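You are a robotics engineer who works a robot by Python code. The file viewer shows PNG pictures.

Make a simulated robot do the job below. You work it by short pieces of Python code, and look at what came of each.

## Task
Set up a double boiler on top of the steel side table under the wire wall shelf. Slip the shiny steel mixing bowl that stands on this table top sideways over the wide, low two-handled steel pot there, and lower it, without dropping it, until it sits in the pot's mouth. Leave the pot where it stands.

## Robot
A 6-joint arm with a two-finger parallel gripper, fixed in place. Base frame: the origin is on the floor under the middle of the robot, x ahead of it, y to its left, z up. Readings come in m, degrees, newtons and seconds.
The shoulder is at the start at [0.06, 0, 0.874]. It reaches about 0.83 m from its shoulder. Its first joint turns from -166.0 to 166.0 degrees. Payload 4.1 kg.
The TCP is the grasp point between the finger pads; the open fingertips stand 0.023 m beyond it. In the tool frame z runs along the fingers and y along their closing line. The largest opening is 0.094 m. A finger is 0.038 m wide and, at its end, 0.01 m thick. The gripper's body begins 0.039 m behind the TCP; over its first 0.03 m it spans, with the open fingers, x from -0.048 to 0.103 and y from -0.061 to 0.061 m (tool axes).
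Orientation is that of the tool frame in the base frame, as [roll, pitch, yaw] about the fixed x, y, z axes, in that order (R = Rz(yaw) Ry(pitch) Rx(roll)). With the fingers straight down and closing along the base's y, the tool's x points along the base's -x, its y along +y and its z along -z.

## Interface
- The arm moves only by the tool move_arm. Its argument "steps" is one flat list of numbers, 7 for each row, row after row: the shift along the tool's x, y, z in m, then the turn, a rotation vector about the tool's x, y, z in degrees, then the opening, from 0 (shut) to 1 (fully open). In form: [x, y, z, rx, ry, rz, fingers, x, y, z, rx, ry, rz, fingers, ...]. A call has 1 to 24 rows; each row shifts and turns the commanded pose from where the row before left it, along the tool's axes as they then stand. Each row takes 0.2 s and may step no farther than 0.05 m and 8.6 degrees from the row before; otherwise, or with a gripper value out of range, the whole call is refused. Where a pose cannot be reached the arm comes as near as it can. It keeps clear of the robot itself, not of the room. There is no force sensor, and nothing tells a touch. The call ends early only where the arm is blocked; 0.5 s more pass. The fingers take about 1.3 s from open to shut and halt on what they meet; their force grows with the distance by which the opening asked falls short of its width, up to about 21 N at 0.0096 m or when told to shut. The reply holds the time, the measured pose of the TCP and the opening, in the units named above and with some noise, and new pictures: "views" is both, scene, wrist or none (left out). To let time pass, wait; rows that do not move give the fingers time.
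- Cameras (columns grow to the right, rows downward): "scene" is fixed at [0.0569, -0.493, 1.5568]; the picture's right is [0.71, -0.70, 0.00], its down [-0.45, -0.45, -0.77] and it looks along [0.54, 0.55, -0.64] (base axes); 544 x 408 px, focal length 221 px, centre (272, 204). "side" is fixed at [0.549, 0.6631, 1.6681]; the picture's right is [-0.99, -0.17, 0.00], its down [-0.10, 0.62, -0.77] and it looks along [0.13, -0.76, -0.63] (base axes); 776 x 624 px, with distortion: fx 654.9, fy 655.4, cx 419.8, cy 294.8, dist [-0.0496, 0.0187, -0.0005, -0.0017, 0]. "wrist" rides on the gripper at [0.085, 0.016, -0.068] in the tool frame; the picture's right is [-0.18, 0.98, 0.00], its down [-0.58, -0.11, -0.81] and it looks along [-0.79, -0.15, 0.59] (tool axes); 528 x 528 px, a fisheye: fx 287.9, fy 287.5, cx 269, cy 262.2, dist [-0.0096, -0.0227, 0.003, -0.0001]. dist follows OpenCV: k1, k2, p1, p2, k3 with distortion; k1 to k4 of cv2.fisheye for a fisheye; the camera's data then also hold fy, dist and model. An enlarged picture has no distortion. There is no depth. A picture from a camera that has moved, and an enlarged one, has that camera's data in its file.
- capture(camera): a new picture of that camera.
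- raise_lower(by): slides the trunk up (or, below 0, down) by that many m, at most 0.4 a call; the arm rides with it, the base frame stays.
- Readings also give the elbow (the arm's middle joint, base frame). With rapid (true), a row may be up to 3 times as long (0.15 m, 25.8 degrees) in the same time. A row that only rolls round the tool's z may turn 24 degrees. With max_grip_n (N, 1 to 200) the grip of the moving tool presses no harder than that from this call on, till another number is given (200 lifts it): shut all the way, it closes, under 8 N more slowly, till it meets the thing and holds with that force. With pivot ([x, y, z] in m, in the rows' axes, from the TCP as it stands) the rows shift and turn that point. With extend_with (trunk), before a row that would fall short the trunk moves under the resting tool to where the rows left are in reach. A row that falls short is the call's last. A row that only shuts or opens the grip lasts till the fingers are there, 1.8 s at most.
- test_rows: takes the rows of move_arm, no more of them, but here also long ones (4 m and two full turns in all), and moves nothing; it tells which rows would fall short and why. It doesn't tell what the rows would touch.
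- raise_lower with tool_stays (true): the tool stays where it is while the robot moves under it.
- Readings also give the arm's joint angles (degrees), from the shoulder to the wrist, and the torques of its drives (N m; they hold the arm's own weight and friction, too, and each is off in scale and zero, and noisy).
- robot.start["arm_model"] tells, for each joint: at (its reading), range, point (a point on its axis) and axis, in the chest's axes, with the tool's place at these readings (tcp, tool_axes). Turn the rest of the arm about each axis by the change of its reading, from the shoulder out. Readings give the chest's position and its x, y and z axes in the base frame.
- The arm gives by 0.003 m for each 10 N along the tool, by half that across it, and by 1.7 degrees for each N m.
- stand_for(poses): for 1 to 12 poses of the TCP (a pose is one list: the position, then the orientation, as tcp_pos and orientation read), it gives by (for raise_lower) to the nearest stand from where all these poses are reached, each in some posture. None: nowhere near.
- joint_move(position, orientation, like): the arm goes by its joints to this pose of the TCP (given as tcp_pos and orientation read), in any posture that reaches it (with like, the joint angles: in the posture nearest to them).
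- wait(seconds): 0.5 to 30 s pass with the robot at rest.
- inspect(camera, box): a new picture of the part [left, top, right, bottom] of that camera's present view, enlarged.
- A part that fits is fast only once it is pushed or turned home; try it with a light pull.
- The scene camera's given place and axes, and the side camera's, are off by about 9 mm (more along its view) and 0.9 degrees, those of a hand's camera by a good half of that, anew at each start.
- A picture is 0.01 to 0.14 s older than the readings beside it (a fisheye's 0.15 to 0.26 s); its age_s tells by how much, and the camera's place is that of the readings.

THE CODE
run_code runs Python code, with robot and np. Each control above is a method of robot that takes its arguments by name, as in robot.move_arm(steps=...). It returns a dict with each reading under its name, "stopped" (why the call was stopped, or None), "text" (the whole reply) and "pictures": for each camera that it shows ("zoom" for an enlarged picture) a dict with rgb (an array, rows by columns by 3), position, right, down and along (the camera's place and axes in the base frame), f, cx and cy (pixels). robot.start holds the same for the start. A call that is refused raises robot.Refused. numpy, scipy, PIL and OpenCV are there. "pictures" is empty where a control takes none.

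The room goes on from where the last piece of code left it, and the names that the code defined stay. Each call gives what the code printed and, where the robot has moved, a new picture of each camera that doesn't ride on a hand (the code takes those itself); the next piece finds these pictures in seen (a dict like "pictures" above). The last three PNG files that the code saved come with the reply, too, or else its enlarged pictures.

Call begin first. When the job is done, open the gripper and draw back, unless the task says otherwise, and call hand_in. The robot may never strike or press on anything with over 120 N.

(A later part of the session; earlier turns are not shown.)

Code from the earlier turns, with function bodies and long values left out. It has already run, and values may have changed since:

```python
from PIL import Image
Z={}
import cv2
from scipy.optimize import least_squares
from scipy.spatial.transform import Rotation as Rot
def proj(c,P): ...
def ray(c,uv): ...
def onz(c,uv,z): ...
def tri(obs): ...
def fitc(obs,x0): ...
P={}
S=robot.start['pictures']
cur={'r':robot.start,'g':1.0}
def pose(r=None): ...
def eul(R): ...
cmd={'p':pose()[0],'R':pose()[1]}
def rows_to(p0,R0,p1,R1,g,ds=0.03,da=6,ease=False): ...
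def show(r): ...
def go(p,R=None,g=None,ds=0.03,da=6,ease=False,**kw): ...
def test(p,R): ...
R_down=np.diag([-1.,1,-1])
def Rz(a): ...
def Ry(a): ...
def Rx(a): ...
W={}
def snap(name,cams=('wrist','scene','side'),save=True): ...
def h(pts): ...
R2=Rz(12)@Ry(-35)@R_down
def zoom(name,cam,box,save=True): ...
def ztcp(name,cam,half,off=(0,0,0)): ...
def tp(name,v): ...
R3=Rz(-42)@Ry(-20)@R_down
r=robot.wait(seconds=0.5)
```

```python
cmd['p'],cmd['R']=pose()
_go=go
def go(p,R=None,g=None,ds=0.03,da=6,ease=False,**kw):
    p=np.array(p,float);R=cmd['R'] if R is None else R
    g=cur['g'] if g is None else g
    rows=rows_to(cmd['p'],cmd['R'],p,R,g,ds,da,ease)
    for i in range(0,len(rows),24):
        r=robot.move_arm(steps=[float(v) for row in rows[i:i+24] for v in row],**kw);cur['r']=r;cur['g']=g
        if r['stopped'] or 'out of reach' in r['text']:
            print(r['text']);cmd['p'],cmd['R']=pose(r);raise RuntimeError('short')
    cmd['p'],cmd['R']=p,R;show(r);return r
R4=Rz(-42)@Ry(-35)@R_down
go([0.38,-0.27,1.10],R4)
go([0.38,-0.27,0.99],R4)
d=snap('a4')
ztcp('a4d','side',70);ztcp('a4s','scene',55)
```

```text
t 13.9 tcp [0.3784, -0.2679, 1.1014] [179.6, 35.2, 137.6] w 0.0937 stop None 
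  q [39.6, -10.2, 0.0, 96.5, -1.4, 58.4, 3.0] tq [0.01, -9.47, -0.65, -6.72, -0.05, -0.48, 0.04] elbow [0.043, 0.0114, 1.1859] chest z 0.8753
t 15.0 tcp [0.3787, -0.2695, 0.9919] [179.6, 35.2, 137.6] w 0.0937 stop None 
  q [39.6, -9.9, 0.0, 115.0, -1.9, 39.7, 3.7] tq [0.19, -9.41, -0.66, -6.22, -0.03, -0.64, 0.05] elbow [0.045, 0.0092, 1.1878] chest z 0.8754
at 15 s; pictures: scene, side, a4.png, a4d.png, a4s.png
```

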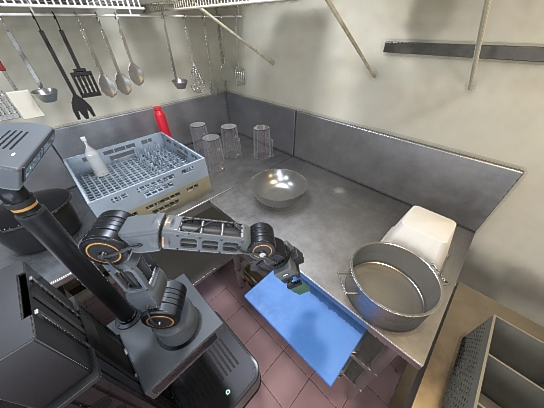

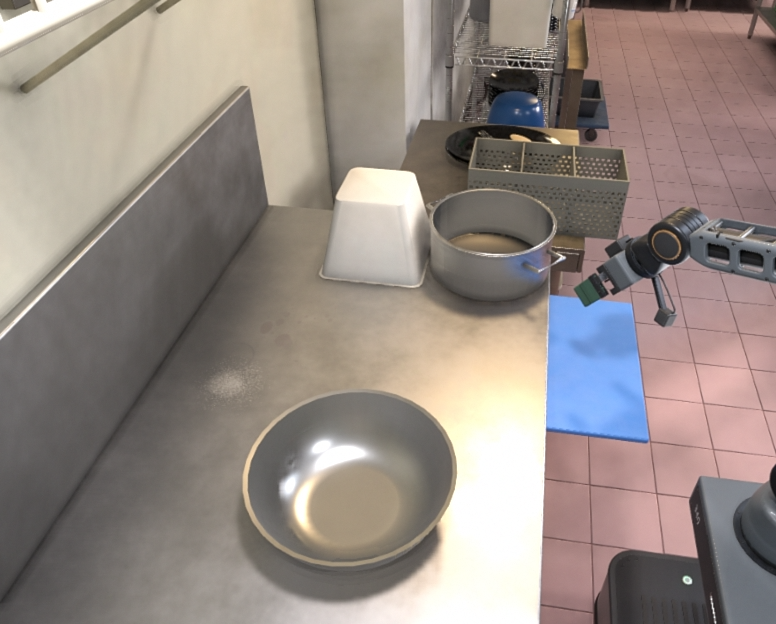

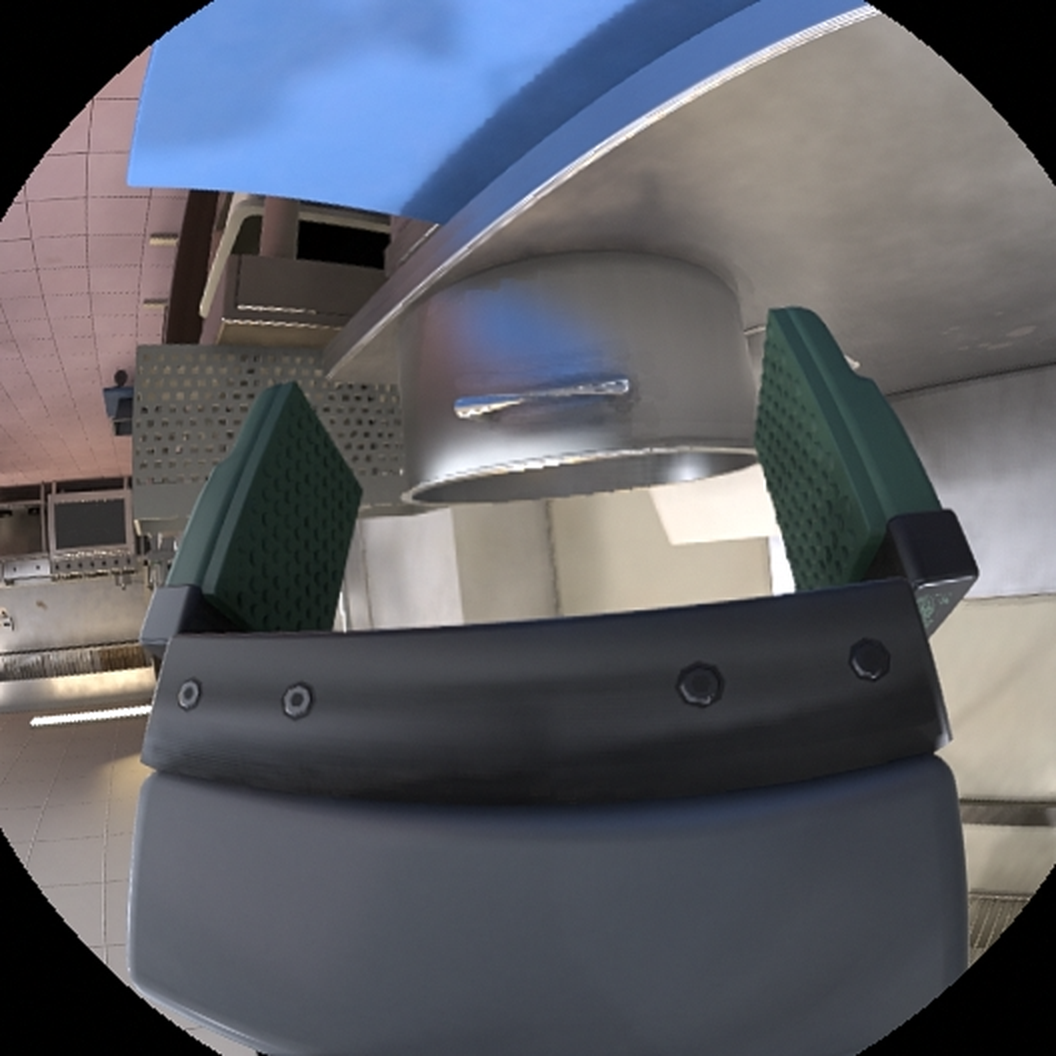

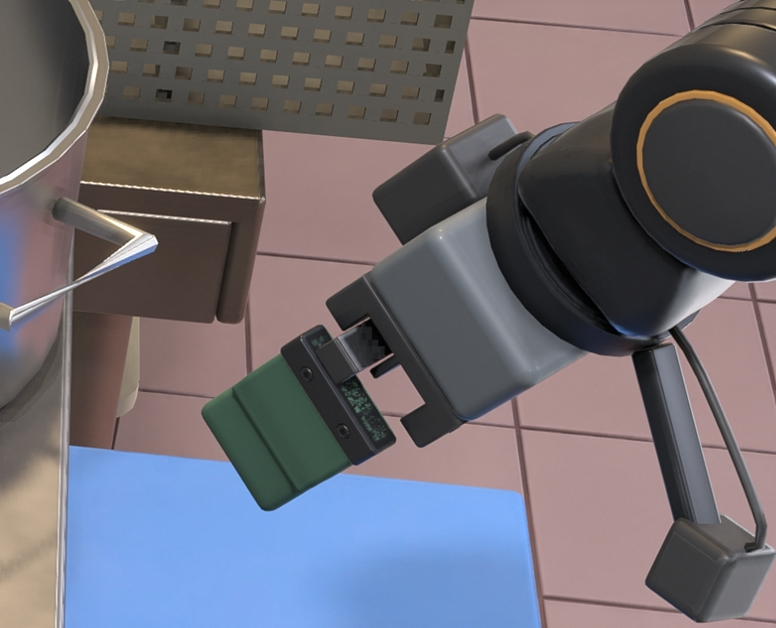

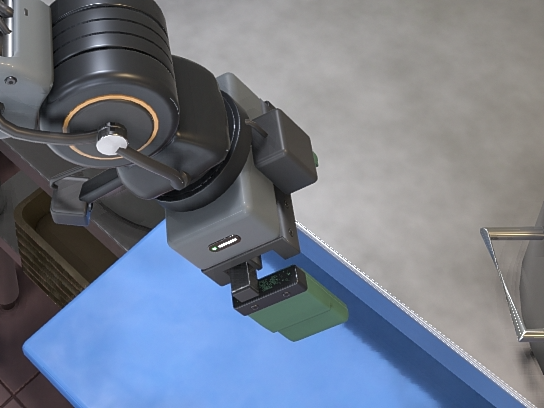

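```python
P['a3']=h([(306,285),(315,240),(345,192),(400,150),(470,120),(550,107),(620,112),(690,133),(745,172),(780,220),(791,265),(781,302),(740,351),(690,381),(620,406),(540,416),(470,412),(400,395),(350,365),(318,325)])
P['a4']=h([(400,497),(520,461),(600,451),(680,446),(740,448),(450,506),(520,503),(600,495),(680,483),(740,470)])
P['a2w']=[(55,386),(150,387),(250,377),(350,366),(450,353),(150,366),(250,354),(350,342),(440,337)]
def kind(c):
    if np.linalg.norm(c['position']-S['scene']['position'])<1e-3: return 0
    if np.linalg.norm(c['position']-S['side']['position'])<1e-3: return 1
    return 2
def cor(c,x=None,Rt=None):
    x=XC if x is None else x
    k=kind(c);d=x[6*k:6*k+6];c=dict(c)
    B=np.eye(3) if k<2 else (c['Rt'] if Rt is None else Rt)
    dR=Rot.from_rotvec(B@d[3:]).as_matrix()
    c['position']=c['position']+B@d[:3]
    for a in('right','down','along'): c[a]=dR@c[a]
    return c
for n in W: W[n]['wrist']['Rt']=pose(W[n]['r'])[1]
Z['a2w']['Rt']=W['a2']['wrist']['Rt']
for n in W: Z[n]=W[n]['wrist']
G=[('a2d','a2',(-.019,-.047,.023),(256,233)),('a2d','a2',(.019,-.047,.023),(361,281)),
('a2s','a2',(-.018,-.055,.023),(366,245)),('a2s','a2',(.018,-.055,.023),(343,291)),
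('a3d','a3',(.019,-.047,.023),(508,409)),('a3d','a3',(-.018,.055,.023),(212,439)),('a3d','a3',(.018,.055,.023),(288,514)),
('a3s','a3',(.018,-.055,.023),(289,345)),('a3s','a3',(-.018,-.055,.023),(365,325)),
('a4d','a4',(-.018,.055,.023),(202,410)),('a4d','a4',(.018,.055,.023),(267,512)),
('a4s','a4',(.018,-.055,.023),(293,342)),('a4s','a4',(-.018,-.055,.023),(347,320)),
('a2','a2',(.019,-.047,.023),h((297,381))),('a2','a2',(-.019,-.047,.023),h((363,488))),('a2','a2',(.019,.047,.023),h((769,309))),('a2','a2',(-.019,.047,.023),h((754,440)))]
Z['scene']=S['scene'];Z['side']=S['side']
F=[[('dp',(636,383)),('sp',(134,264)),('a3',h((377,53))),('a4',h((461,407))),('a4d',(150,243)),('a4s',(522,338))],
[('dp',(537,436)),('sp',(115,211)),('a3',h((569,12))),('a4',h((624,386))),('a4s',(485,233))],
[('dp',(104,181)),('sp',(355,189))],[('dp',(201,136)),('sp',(396,240))],
[('side',(246,87)),('scene',(523,171)),('a1',h((42,680)))],[('side',(269,205)),('sp',(464,105)),('a1',h((58,496)))],
[('side',(648,438)),('scene',(245,296))],[('a4d',(521,491)),('scene',(331,385)),('a4',h((128,184)))]]
ang=np.linspace(0,2*np.pi,721)
def circ(x,n=None):
    C=np.stack([np.cos(ang),np.sin(ang),0*ang],1)*x[3]
    if len(x)>4: C=C@Rot.from_rotvec([x[4],x[5],0]).as_matrix().T
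    return C+x[:3]
def cres(c,uv,x):
    D=circ(x)-c['position'];L=np.linalg.norm(D,axis=1);D=D/L[:,None];d=ray(c,uv)
    i=np.argmax(d@D[:-1].T,axis=1);n=np.cross(D[i],D[i+1]);n/=np.linalg.norm(n,axis=1)[:,None]
    return (n*d).sum(1)*L[i]
def res(x,parts=False):
    o=[]
    for k in range(3):
        s=[.009,.009,.005][k];a=np.radians([.9,.9,.5][k])
        o.append(np.r_[x[6*k:6*k+3]/s,x[6*k+3:6*k+6]/a])
    for z,n,v,uv in G:
        c=cor(Z[z],x);o.append(np.cross(tp(n,v)-c['position'],ray(c,uv)[0])/.0012)
    for k in('db','sb','a1','a2w'): o.append(cres(cor(Z[k],x),P[k],x[18:22])/.0012)
    for k in('dp','sp','a3','a4'): o.append(cres(cor(Z[k],x),P[k],x[22:26])/.0012)
    for j,f in enumerate(F):
        ob=[(cor(Z[z],x),uv) for z,uv in f];p,_=tri(ob)
        o.append(np.concatenate([np.cross(p-c['position'],ray(c,uv)[0]) for c,uv in ob])/(.0015 if j<4 else .004))
    return o if parts else np.concatenate(o)
s=least_squares(res,np.r_[np.zeros(18),.733,.143,.935,.145,.598,-.48,.95,.13],loss='soft_l1',x_scale=.01)
XC=s.x[:18];BOWL=s.x[18:22];POT=s.x[22:26]
print(XC.reshape(3,6)*[1,1,1,57.3,57.3,57.3]);print(BOWL,POT)
print([round(float(np.sqrt(np.mean(o**2))),1) for o in res(s.x,True)])
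print('sd',np.sqrt(np.diag(np.linalg.inv(s.jac.T@s.jac)))[18:])
for f in F: print(tri([(cor(Z[z]),uv) for z,uv in f])[0])
```

```text
[[ 0.0064  0.0035  0.0074  0.9139  0.4976 -0.4396]
 [-0.0016  0.0029  0.0133 -0.2409 -0.2614  0.2297]
 [-0.0067  0.0001 -0.001   0.1367  0.357  -0.0285]]
[0.7354 0.1452 0.9405 0.1446] [ 0.5957 -0.4759  0.9615  0.1289]
[0.7, 0.7, 0.6, 0.4, 0.1, 0.2, 0.3, 0.3, 0.7, 0.4, 0.6, 0.5, 1.0, 1.2, 0.5, 0.4, 1.1, 1.0, 0.6, 0.3, 0.4, 1.2, 0.6, 0.6, 0.6, 0.5, 0.6, 0.9, 0.5, 0.3, 0.2, 0.1, 0.2, 0.1, 0.0, 0.1]
sd [0.0008 0.0009 0.0008 0.0004 0.0008 0.0009 0.0008 0.0004]
[ 0.4488 -0.3998  0.9382]
[ 0.4962 -0.3455  0.9388]
[ 0.7434 -0.5503  0.9365]
[ 0.6959 -0.6069  0.9379]
[ 1.157  -0.6365  1.1453]
[ 1.1516 -0.638   0.8467]
[ 0.2812 -0.1122  0.7764]
[ 0.2817 -0.4866  0.7743]
at 15 s; pictures: none, as the robot has not moved
```

```python
import matplotlib; matplotlib.use('Agg'); import matplotlib.pyplot as plt
c=cor(Z['a2w'])
sil=[(55,385),(62,380),(65,360),(72,330),(82,302),(95,277),(115,250),(140,228),(165,212),(200,199),(240,187),(300,181),(350,181),(400,187),(440,203),(465,216)]
plt.figure(figsize=(10,7))
for d in ray(c,sil):
    t=np.linspace(.2,.55,200);Q=c['position']+t[:,None]*d
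    r_=np.linalg.norm(Q[:,:2]-BOWL[:2],axis=1);plt.plot(r_,Q[:,2],lw=.7)
    i=r_.argmin();print(round(r_[i],4),round(Q[i,2],4))
plt.axis('equal');plt.xlim(0.03,.16);plt.ylim(.84,.95);plt.grid();plt.savefig('prof.png')
zoom('tub','side',[300,150,480,300])
print('tub top',[tri([(cor(Z['sp']),a),(cor(S['side']),b)]) for a,b in [((277,80),(401,205)),((393,134),(414,172)),((310,41),(336,199)),((415,85),(352,168))]])
print('pot inner', np.linalg.norm(onz(cor(Z['dp']),[(127,235),(592,255)],POT[2])[:,:2]-POT[:2],axis=1))
print('bowl inner', np.linalg.norm(onz(cor(Z['db']),[(112,315),(665,280)],BOWL[2])[:,:2]-BOWL[:2],axis=1))
```

```text
Traceback (most recent call last):
  File "code12", line 1, in <module>
    import matplotlib; matplotlib.use('Agg'); import matplotlib.pyplot as plt
    ^^^^^^^^^^^^^^^^^
ModuleNotFoundError: No module named 'matplotlib'
at 15 s; pictures: none, as the robot has not moved
```

```python
c=cor(Z['a2w'])
sil=[(55,385),(62,380),(65,360),(72,330),(82,302),(95,277),(115,250),(140,228),(165,212),(200,199),(240,187),(300,181),(350,181),(400,187),(440,203),(465,216)]
img=np.full((700,1000,3),255,np.uint8)
def px(r,z): return np.stack([(r-0.0)*6000,(0.955-z)*6000],-1).astype(np.int32)
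for r_ in np.arange(0,.17,.01): cv2.line(img,tuple(px(r_,.84).tolist()),tuple(px(r_,.955).tolist()),(220,220,220))
for z_ in np.arange(.84,.96,.01): cv2.line(img,tuple(px(0.,z_).tolist()),tuple(px(.17,z_).tolist()),(220,220,220))
for d in ray(c,sil):
    t=np.linspace(.2,.55,400);Q=c['position']+t[:,None]*d
    r_=np.linalg.norm(Q[:,:2]-BOWL[:2],axis=1);cv2.polylines(img,[px(r_,Q[:,2])],False,(200,0,0))
    i=r_.argmin();print(round(r_[i],4),round(Q[i,2],4))
Image.fromarray(img).save('prof.png')
zoom('tub','side',[300,150,480,300])
print('tub top',[tri([(cor(Z['sp']),a),(cor(S['side']),b)]) for a,b in [((277,80),(401,205)),((393,134),(414,172)),((310,41),(336,199)),((415,85),(352,168))]])
print('pot inner', np.linalg.norm(onz(cor(Z['dp']),[(127,235),(592,255)],POT[2])[:,:2]-POT[:2],axis=1))
print('bowl inner', np.linalg.norm(onz(cor(Z['db']),[(112,315),(665,280)],BOWL[2])[:,:2]-BOWL[:2],axis=1))
```

```text
0.1448 0.9401
0.1408 0.9375
0.1382 0.9261
0.1328 0.9089
0.1257 0.8924
0.1169 0.8773
0.1036 0.8606
0.0872 0.8467
0.0707 0.8364
0.0478 0.8286
0.0215 0.8228
0.0169 0.8245
0.0474 0.8307
0.076 0.8418
0.0968 0.8574
0.109 0.8685
tub top [(array([ 0.7732, -0.4117,  1.0183]), [np.float64(0.0011385623480025776), np.float64(0.0011385623480027825)]), (array([ 0.7727, -0.5501,  1.0174]), [np.float64(0.0019911821220055825), np.float64(0.00199118212200595)]), (array([ 0.9033, -0.415 ,  1.014 ]), [np.float64(0.0020830983928448988), np.float64(0.002083098392844943)]), (array([ 0.9057, -0.5501,  1.0115]), [np.float64(0.0018988604219461838), np.float64(0.0018988604219463078)])]
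pot inner [0.122 0.122]
bowl inner [0.1385 0.1385]
at 15 s; pictures: prof.png, tub.png
```

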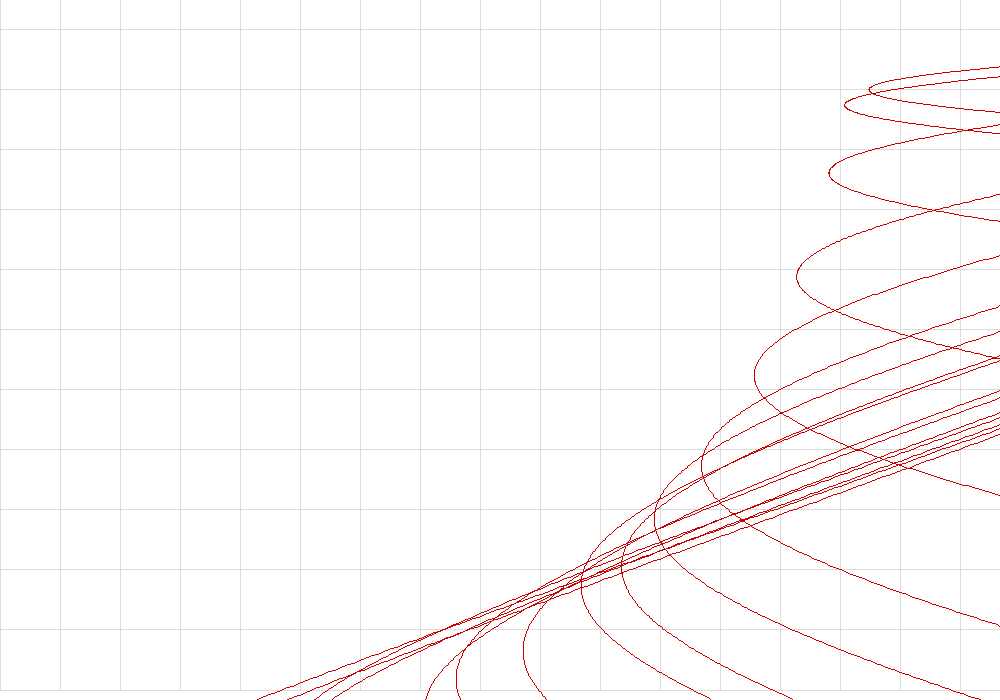

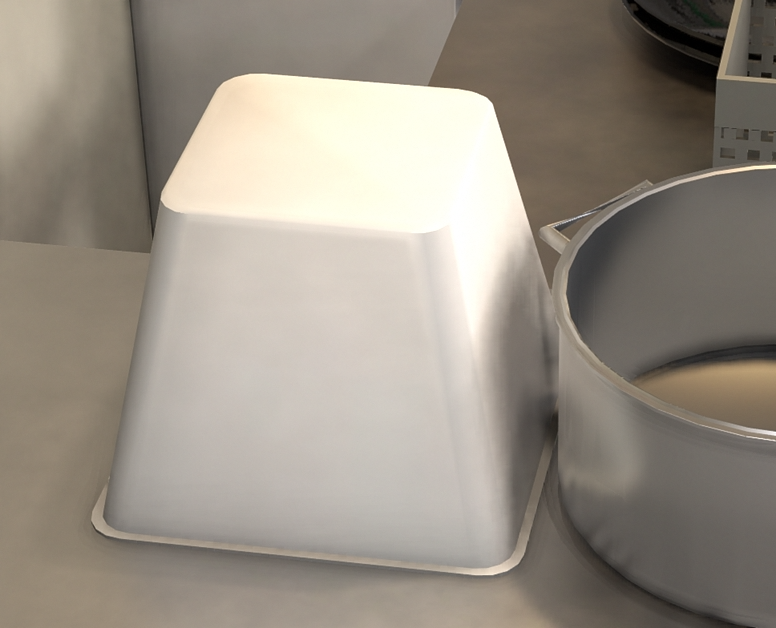

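```python
go([0.38,-0.20,1.03],R4)
r=robot.raise_lower(by=0.12);cur['r']=r;show(r);cmd['p'],cmd['R']=pose(r)
def Rg(yaw,tilt=20): return Rz(yaw)@Ry(-tilt)@R_down@Rz(-90)
def u(yaw): return np.array([np.cos(np.radians(yaw)),np.sin(np.radians(yaw)),0])
YB=12
RG=Rg(YB)
rimpt=BOWL[:3]-0.141*u(YB)
PG=rimpt+0.019*RG[:,2]
print(PG,RG)
test(PG-0.13*RG[:,2],RG)
go(PG-0.13*RG[:,2],RG,g=0.6,ease=True)
d=snap('b1')
```

```text
t 16.1 tcp [0.38, -0.1983, 1.0293] [179.7, 35.0, 137.7] w 0.0937 stop None 
  q [28.2, -18.0, 0.0, 115.6, -10.4, 48.5, 18.6] tq [0.3, -6.97, -0.62, -6.6, -0.1, -0.46, 0.0] elbow [0.0041, 0.033, 1.184] chest z 0.8753
t 18.0 tcp [0.3791, -0.1994, 1.1499] [179.6, 35.1, 137.7] w 0.0937 stop None 
  q [28.4, -18.0, 0.0, 115.3, -10.1, 48.8, 18.3] tq [0.54, -6.48, -0.8, -6.65, -0.07, -0.57, 0.0] elbow [0.0053, 0.0299, 1.3044] chest z 0.9942
[0.6038 0.1173 0.9227] [[ 0.2079 -0.9192  0.3345]
 [-0.9781 -0.1954  0.0711]
 [-0.     -0.342  -0.9397]]
every row is in reach
t 26.4 tcp [0.5612, 0.1068, 1.044] [-160.3, 0.1, -78.1] w 0.0557 stop None 
  q [-12.1, 16.2, 0.0, 92.2, 0.1, 51.9, -89.9] tq [0.28, -18.88, -0.58, -6.05, 0.0, -0.37, 0.0] elbow [0.179, 0.0249, 1.2846] chest z 0.9942
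at 26 s; pictures: scene, side, b1.png
```

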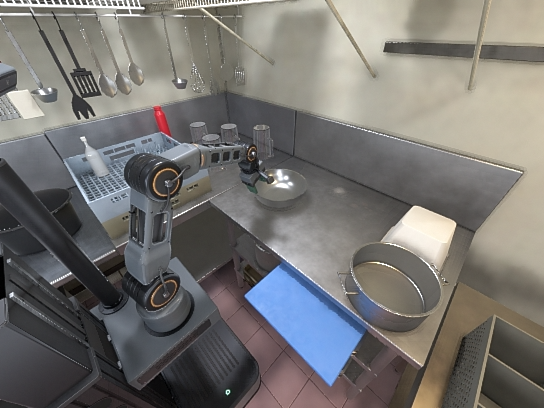

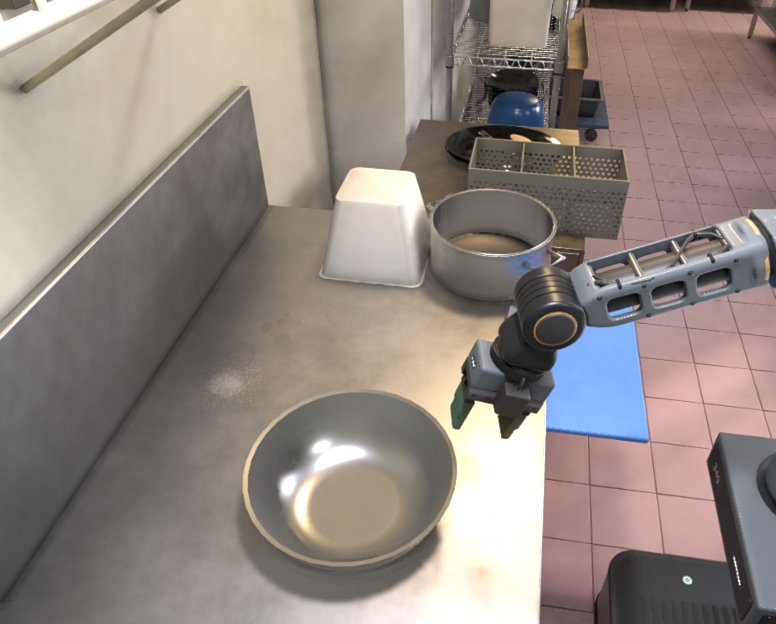

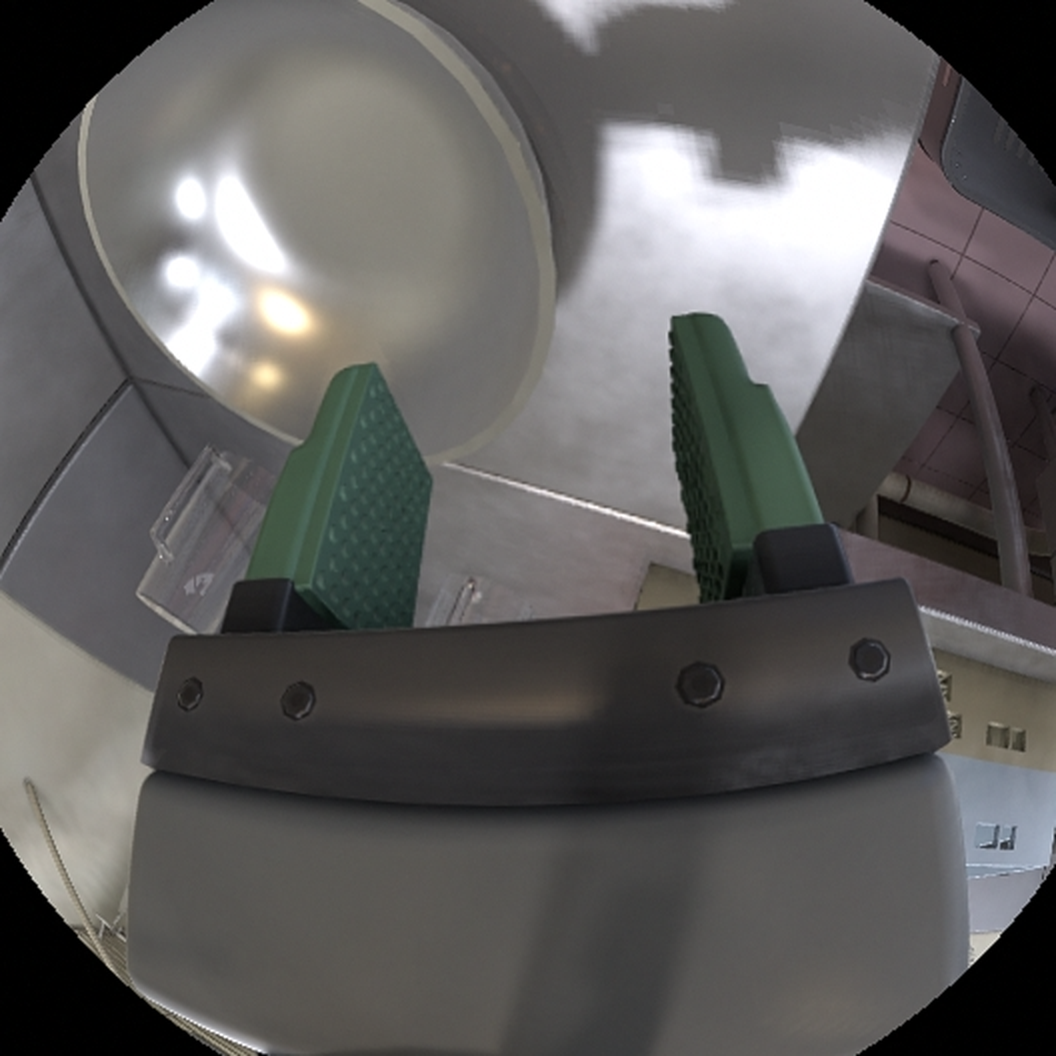

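```python
_snap=snap
def snap(name,cams=('wrist','scene','side'),circles=()):
    d=_snap(name,cams,save=False);d['wrist']['Rt']=pose()[1];Z[name]=d['wrist']
    im=np.array(Image.fromarray(d['wrist']['rgb']).resize((1056,1056),Image.LANCZOS))
    for x in circles:
        for q in proj(cor(d['wrist']),circ(x)[::10])*2+.5: cv2.circle(im,(int(round(q[0])),int(round(q[1]))),2,(255,0,0),-1)
    Image.fromarray(im).save(name+'.png');return d
cmd['p'],cmd['R']=pose()
go(PG-0.055*RG[:,2],RG,ease=True)
d=snap('b2',circles=[BOWL])
```

```text
t 27.7 tcp [0.5849, 0.1122, 0.9733] [-159.8, 0.0, -78.1] w 0.0557 stop None 
  q [-12.1, 24.1, 0.0, 93.6, -0.1, 42.2, -89.8] tq [0.0, -21.78, -0.49, -6.0, -0.11, -0.32, 0.08] elbow [0.217, 0.0359, 1.2639] chest z 0.9942
at 28 s; pictures: scene, side, b2.png
```

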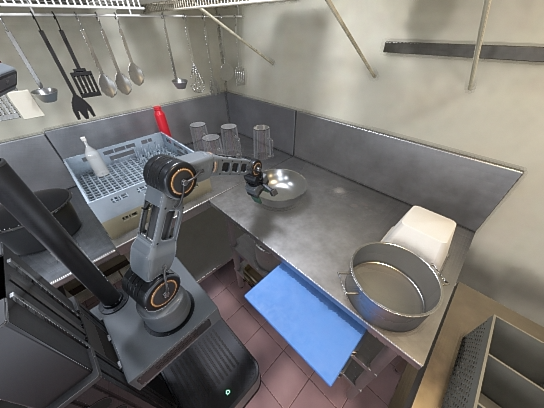

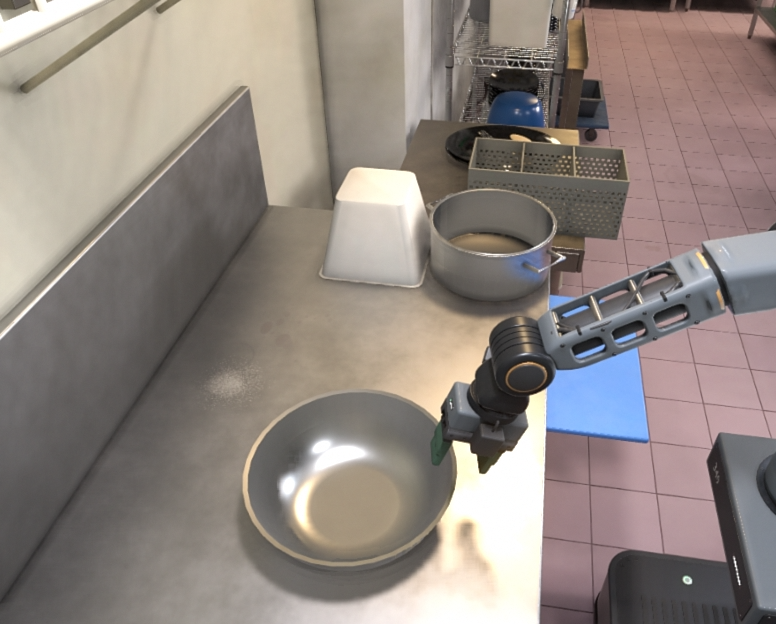

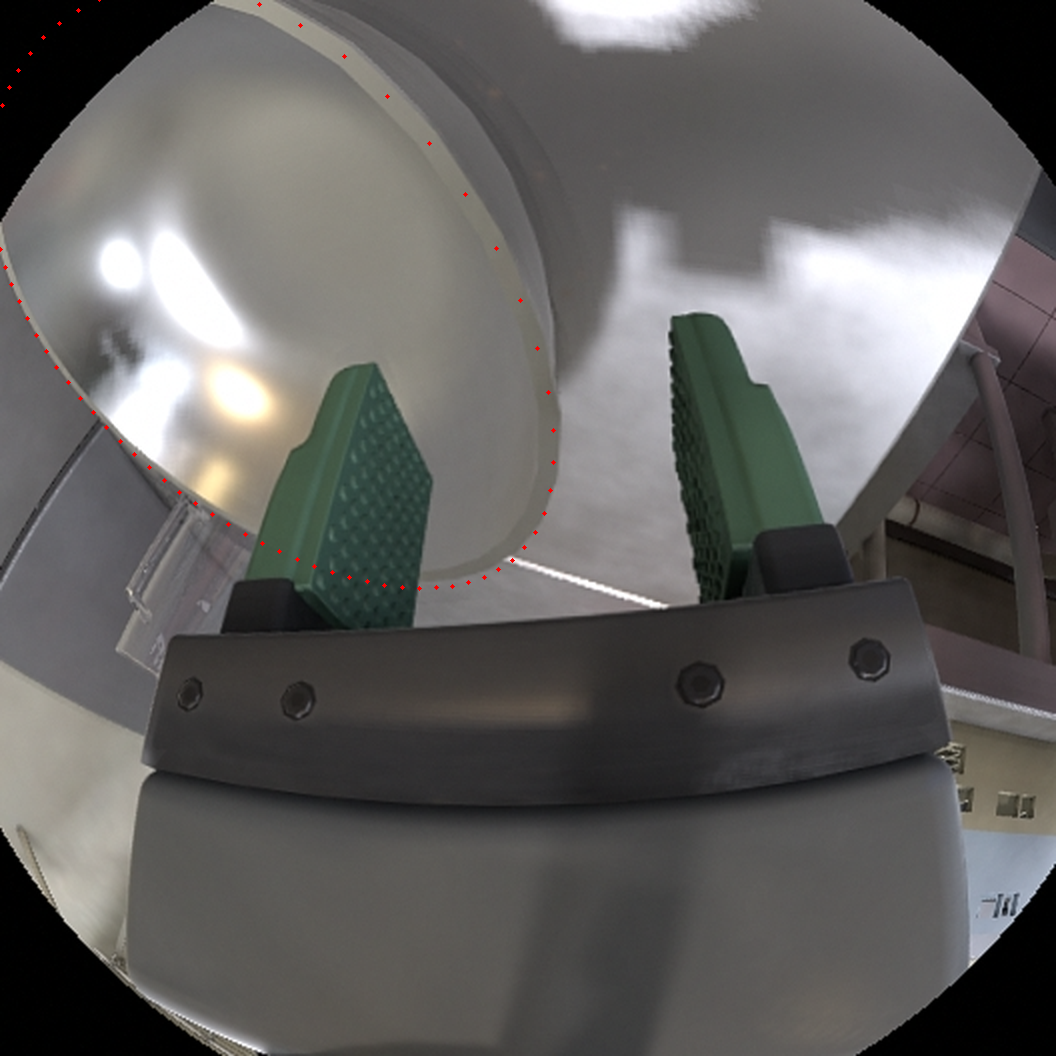

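```python
PG=PG-0.0012*u(YB)+np.array([0,0,0.0005])
go(PG,RG,ds=0.015,ease=True)
go(PG,RG,g=0.25)
d=snap('b3',circles=[BOWL])
ztcp('b3d','side',80)
```

```text
t 29.3 tcp [0.6037, 0.1161, 0.9228] [-159.7, 0.0, -78.1] w 0.0557 stop None 
  q [-12.2, 31.0, 0.0, 92.1, -0.1, 36.7, -89.7] tq [0.34, -23.09, -0.6, -5.41, 0.0, -0.39, -0.02] elbow [0.2484, 0.0391, 1.2421] chest z 0.9942
t 30.3 tcp [0.6037, 0.1161, 0.9227] [-159.7, 0.0, -78.1] w 0.0241 stop None 
  q [-12.2, 31.0, 0.0, 92.1, -0.2, 36.7, -89.7] tq [0.01, -22.95, -0.72, -5.81, -0.05, -0.32, 0.03] elbow [0.2484, 0.0391, 1.2421] chest z 0.9942
at 30 s; pictures: scene, side, b3.png, b3d.png
```

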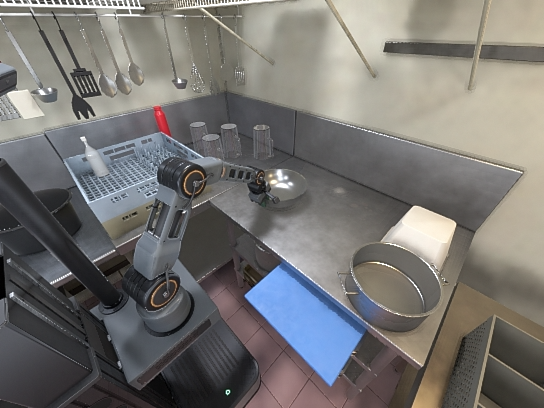

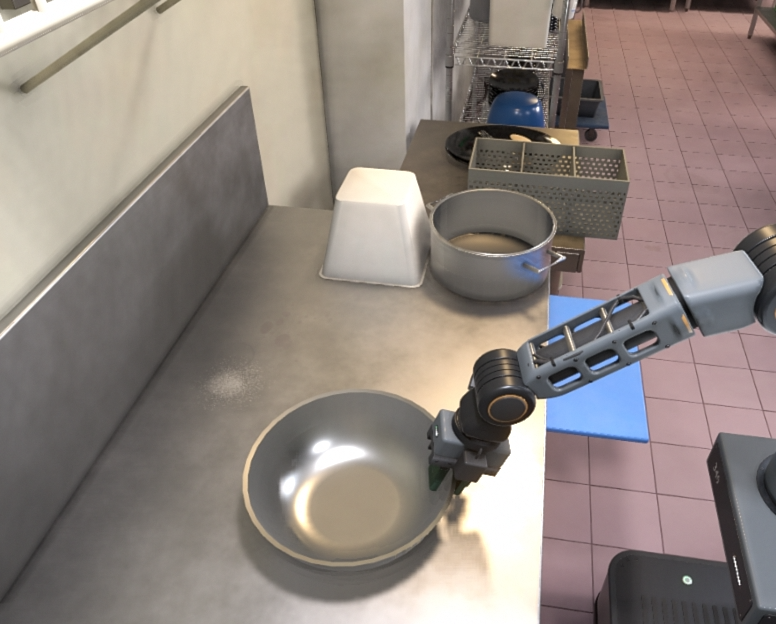

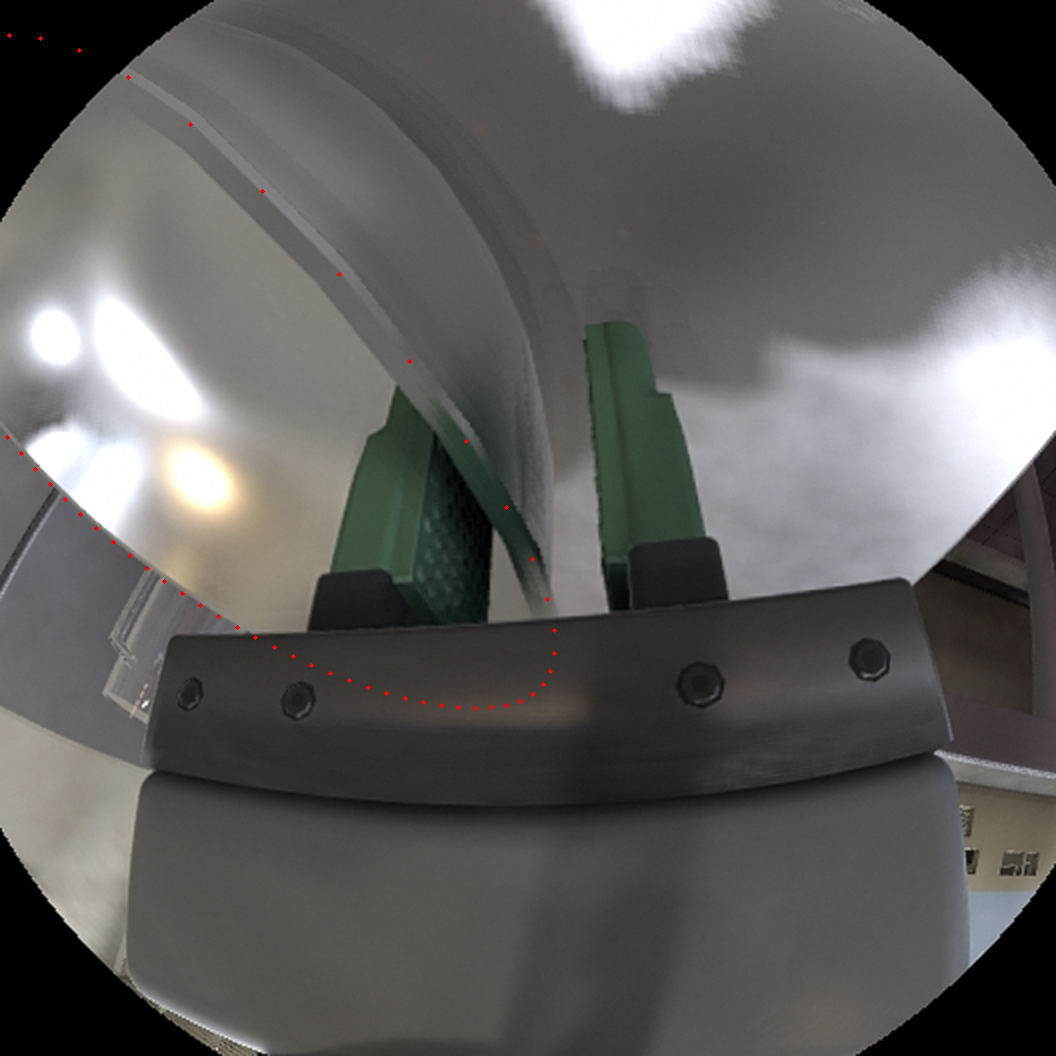

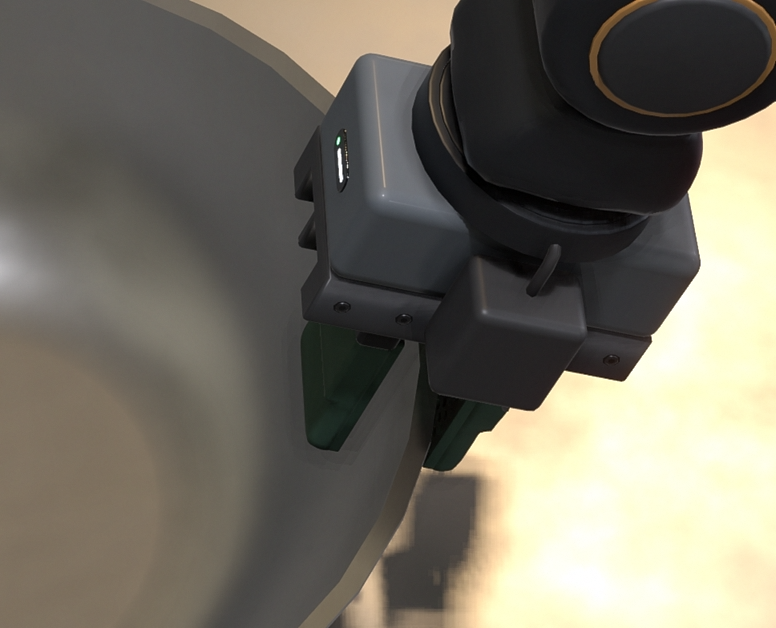

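```python
go(PG,RG,g=0.0)
r=robot.wait(seconds=0.5);cur['r']=r;show(r)
d=snap('b4',circles=[BOWL])
```

```text
t 31.3 tcp [0.6022, 0.1166, 0.9233] [-158.8, 0.3, -78.5] w 0.0074 stop None 
  q [-12.1, 30.6, 0.0, 92.7, -0.1, 35.5, -89.4] tq [-0.83, -20.75, -0.73, -4.52, -0.03, 0.25, -0.21] elbow [0.2437, 0.0395, 1.2422] chest z 0.9942
t 31.8 tcp [0.6021, 0.1167, 0.9231] [-158.7, 0.2, -78.6] w 0.0074 stop None 
  q [-12.1, 30.6, 0.0, 92.8, 0.0, 35.4, -89.3] tq [-1.03, -20.02, -0.59, -4.39, -0.16, 0.39, -0.16] elbow [0.2437, 0.0395, 1.2422] chest z 0.9942
at 32 s; pictures: scene, side, b4.png
```

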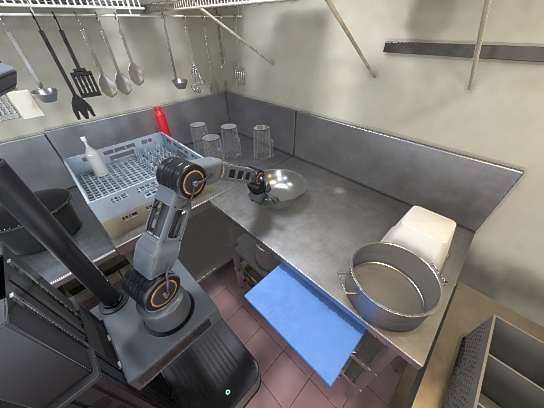

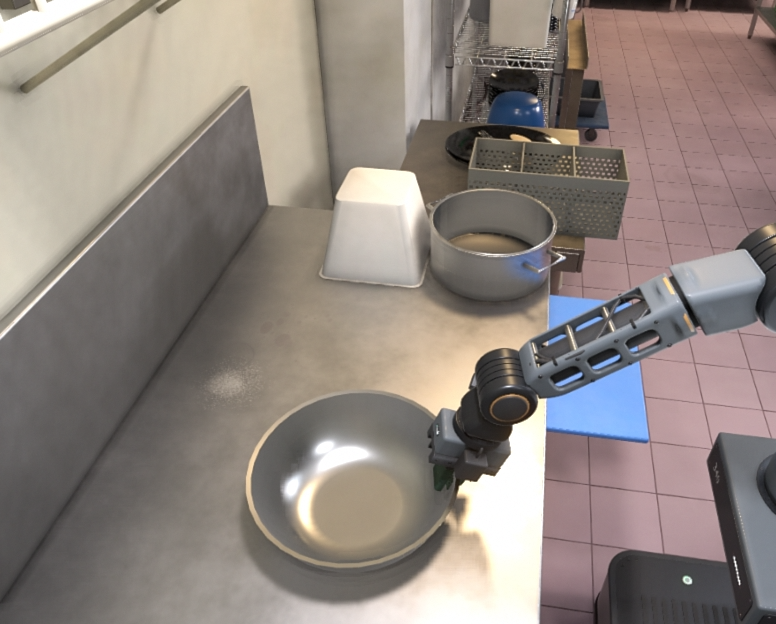

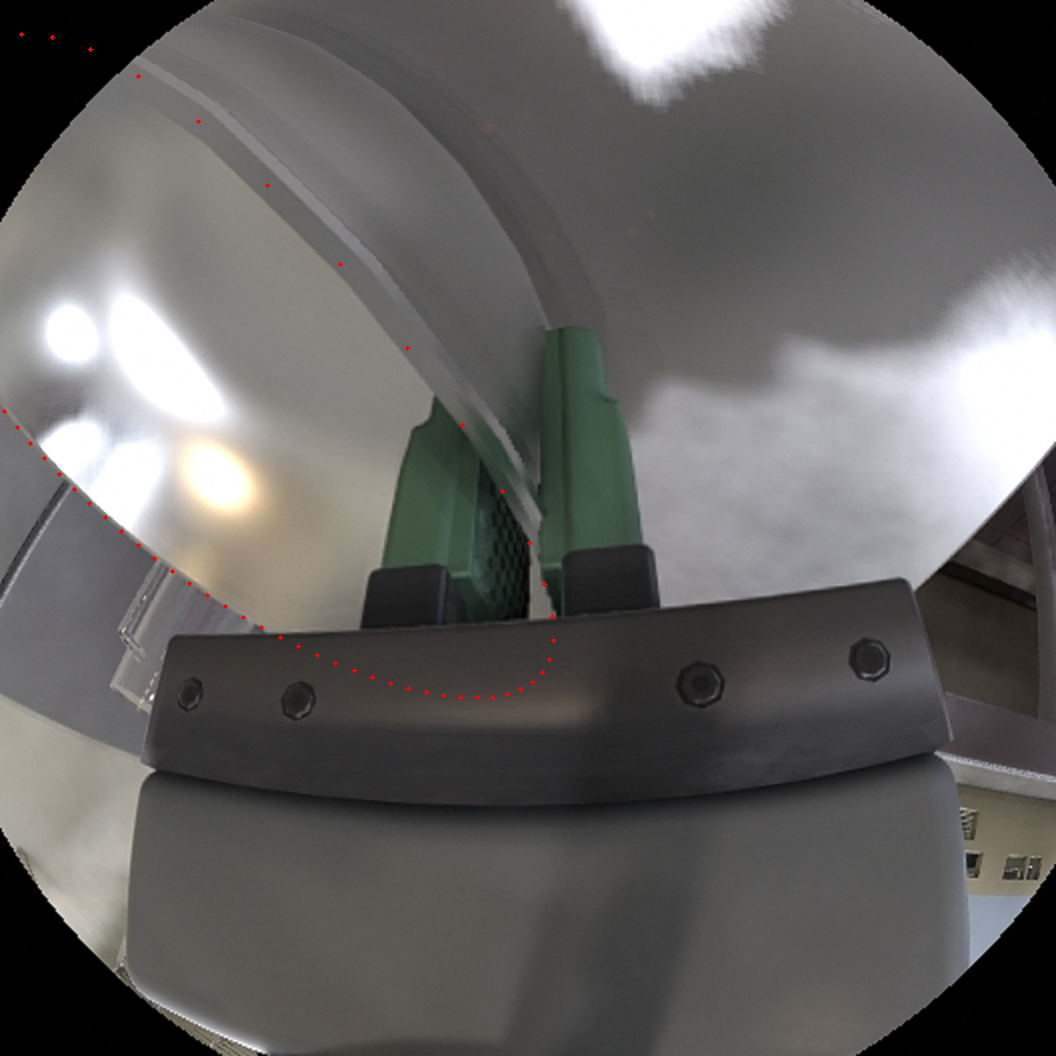

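```python
go(PG+[0,0,0.03],RG,ds=0.006,ease=True)
r=robot.wait(seconds=0.7);cur['r']=r;show(r)
d=snap('b5')
zoom('b5d','side',[220,350,500,590]);zoom('b5s','scene',[230,140,330,230])
```

```text
t 34.1 tcp [0.6028, 0.1187, 0.9536] [-160.4, 0.1, -78.0] w 0.0073 stop None 
  q [-12.3, 28.8, 0.0, 89.7, -0.1, 41.8, -89.7] tq [0.32, -26.4, -0.58, -7.32, -0.01, -0.87, 0.02] elbow [0.2399, 0.0367, 1.2507] chest z 0.9941
t 34.8 tcp [0.603, 0.1187, 0.9537] [-160.4, 0.1, -78.0] w 0.0073 stop None 
  q [-12.3, 28.8, 0.0, 89.7, -0.1, 41.8, -89.6] tq [0.05, -25.76, -0.55, -7.4, -0.05, -0.88, 0.03] elbow [0.2399, 0.0367, 1.2507] chest z 0.9941
at 35 s; pictures: scene, side, b5.png, b5d.png, b5s.png
```

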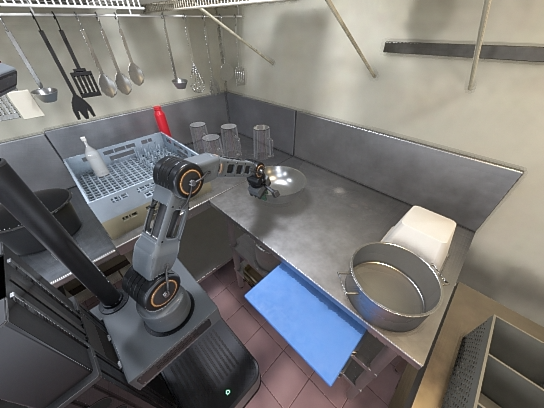

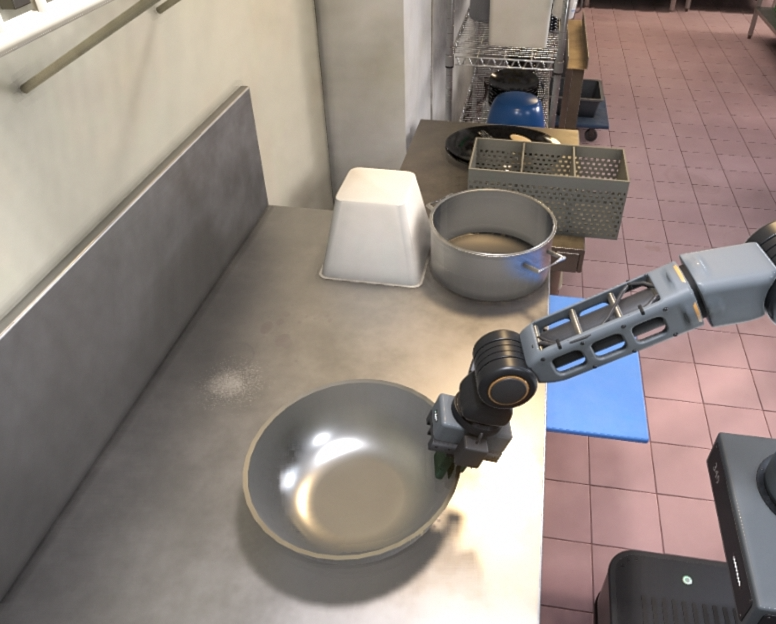

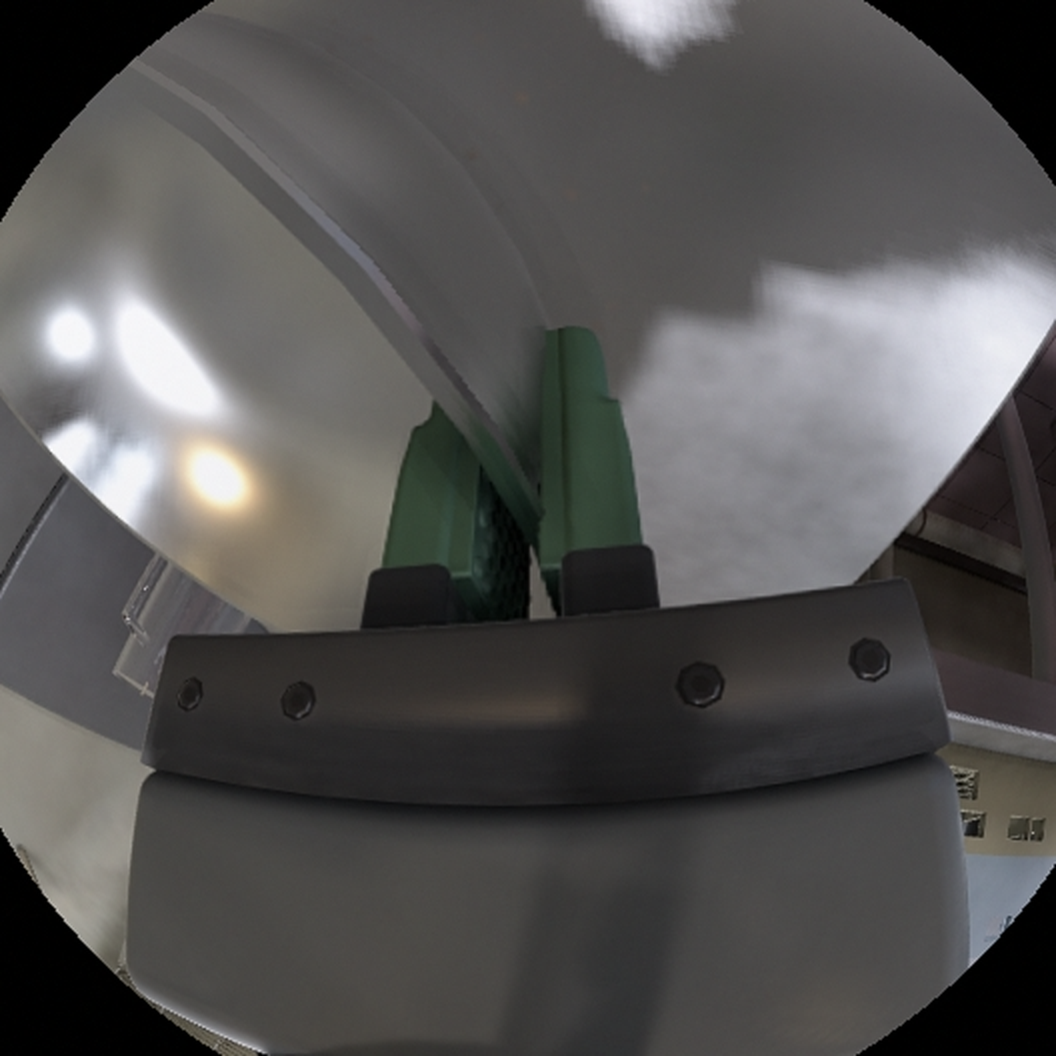

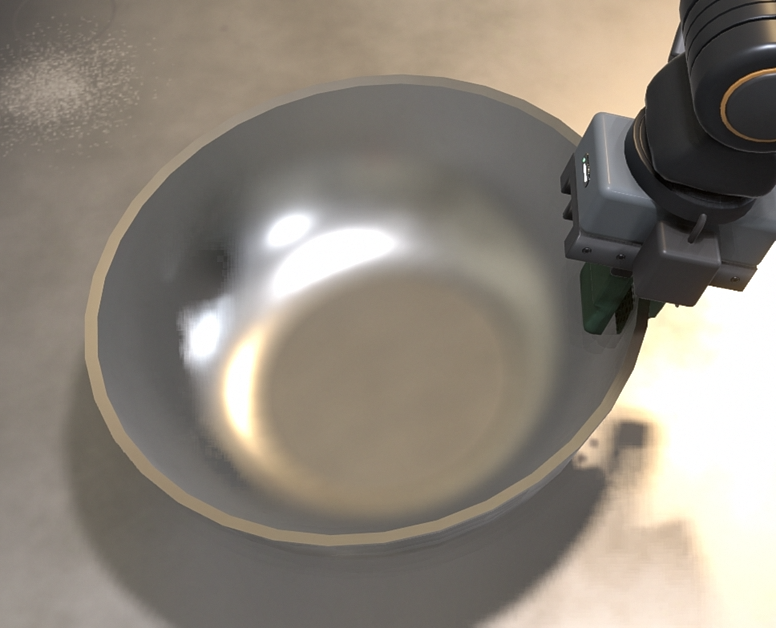

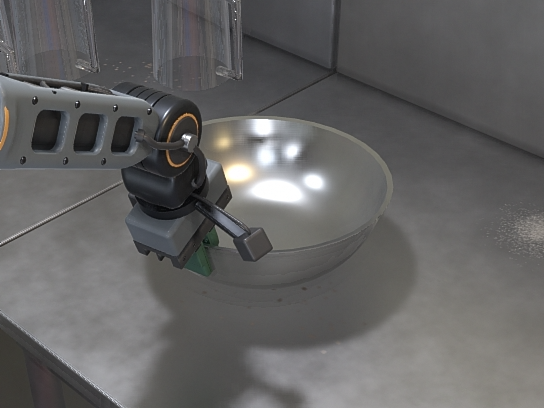

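```python
P['b5d']=[(85,330),(92,278),(112,228),(148,180),(195,139),(250,107),(310,85),(370,76),(430,76),(490,87),(545,111),(580,136),(637,365),(615,405),(580,448),(530,487),(470,518),(410,538),(345,546),(280,541),(220,525),(165,494),(120,450),(95,395)]
P['b5s']=[(205,121),(250,115),(300,119),(345,133),(378,155),(393,185),(386,212),(360,235),(320,249),(280,254)]
def fit5(keys,c0):
    f=lambda x:np.concatenate([cres(cor(Z[k]),P[k],np.r_[x[:3],BOWL[3],x[3:]]) for k in keys])
    s=least_squares(f,np.r_[c0,0,0],x_scale=[1,1,1,7,7]);x=s.x
    n=Rot.from_rotvec([x[3],x[4],0]).as_matrix()[:,2]
    print('centre',x[:3],'normal',n,'tilt',np.degrees(np.arccos(n[2])),'rms',np.std(s.fun));return x[:3],n
cB,nB=fit5(['b5d','b5s'],BOWL[:3]+[0,0,.03])
p_,R_=pose();cT=R_.T@(cB-p_);nT=R_.T@nB;print(cT,nT,np.degrees(np.arctan2(-nT[1],-nT[2])))
YP=-41.5
def for_bowl(c,yaw,tilt):
    R=Rg(yaw,tilt);return np.array(c)-R@cT,R
pp,RR=for_bowl([POT[0],POT[1],1.085],YP,23);print(pp);test(pp,RR)
```

```text
centre [0.7303 0.1486 0.9647] normal [0.0308 0.0104 0.9995] tilt 1.8614355307585386 rms 0.0007109002095156932
[-0.0028 -0.1269  0.0335] [-0.0055 -0.3657 -0.9307] 21.44914149335477
[ 0.4965 -0.392   1.0663]
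every row is in reach
at 35 s; pictures: scene, side
```

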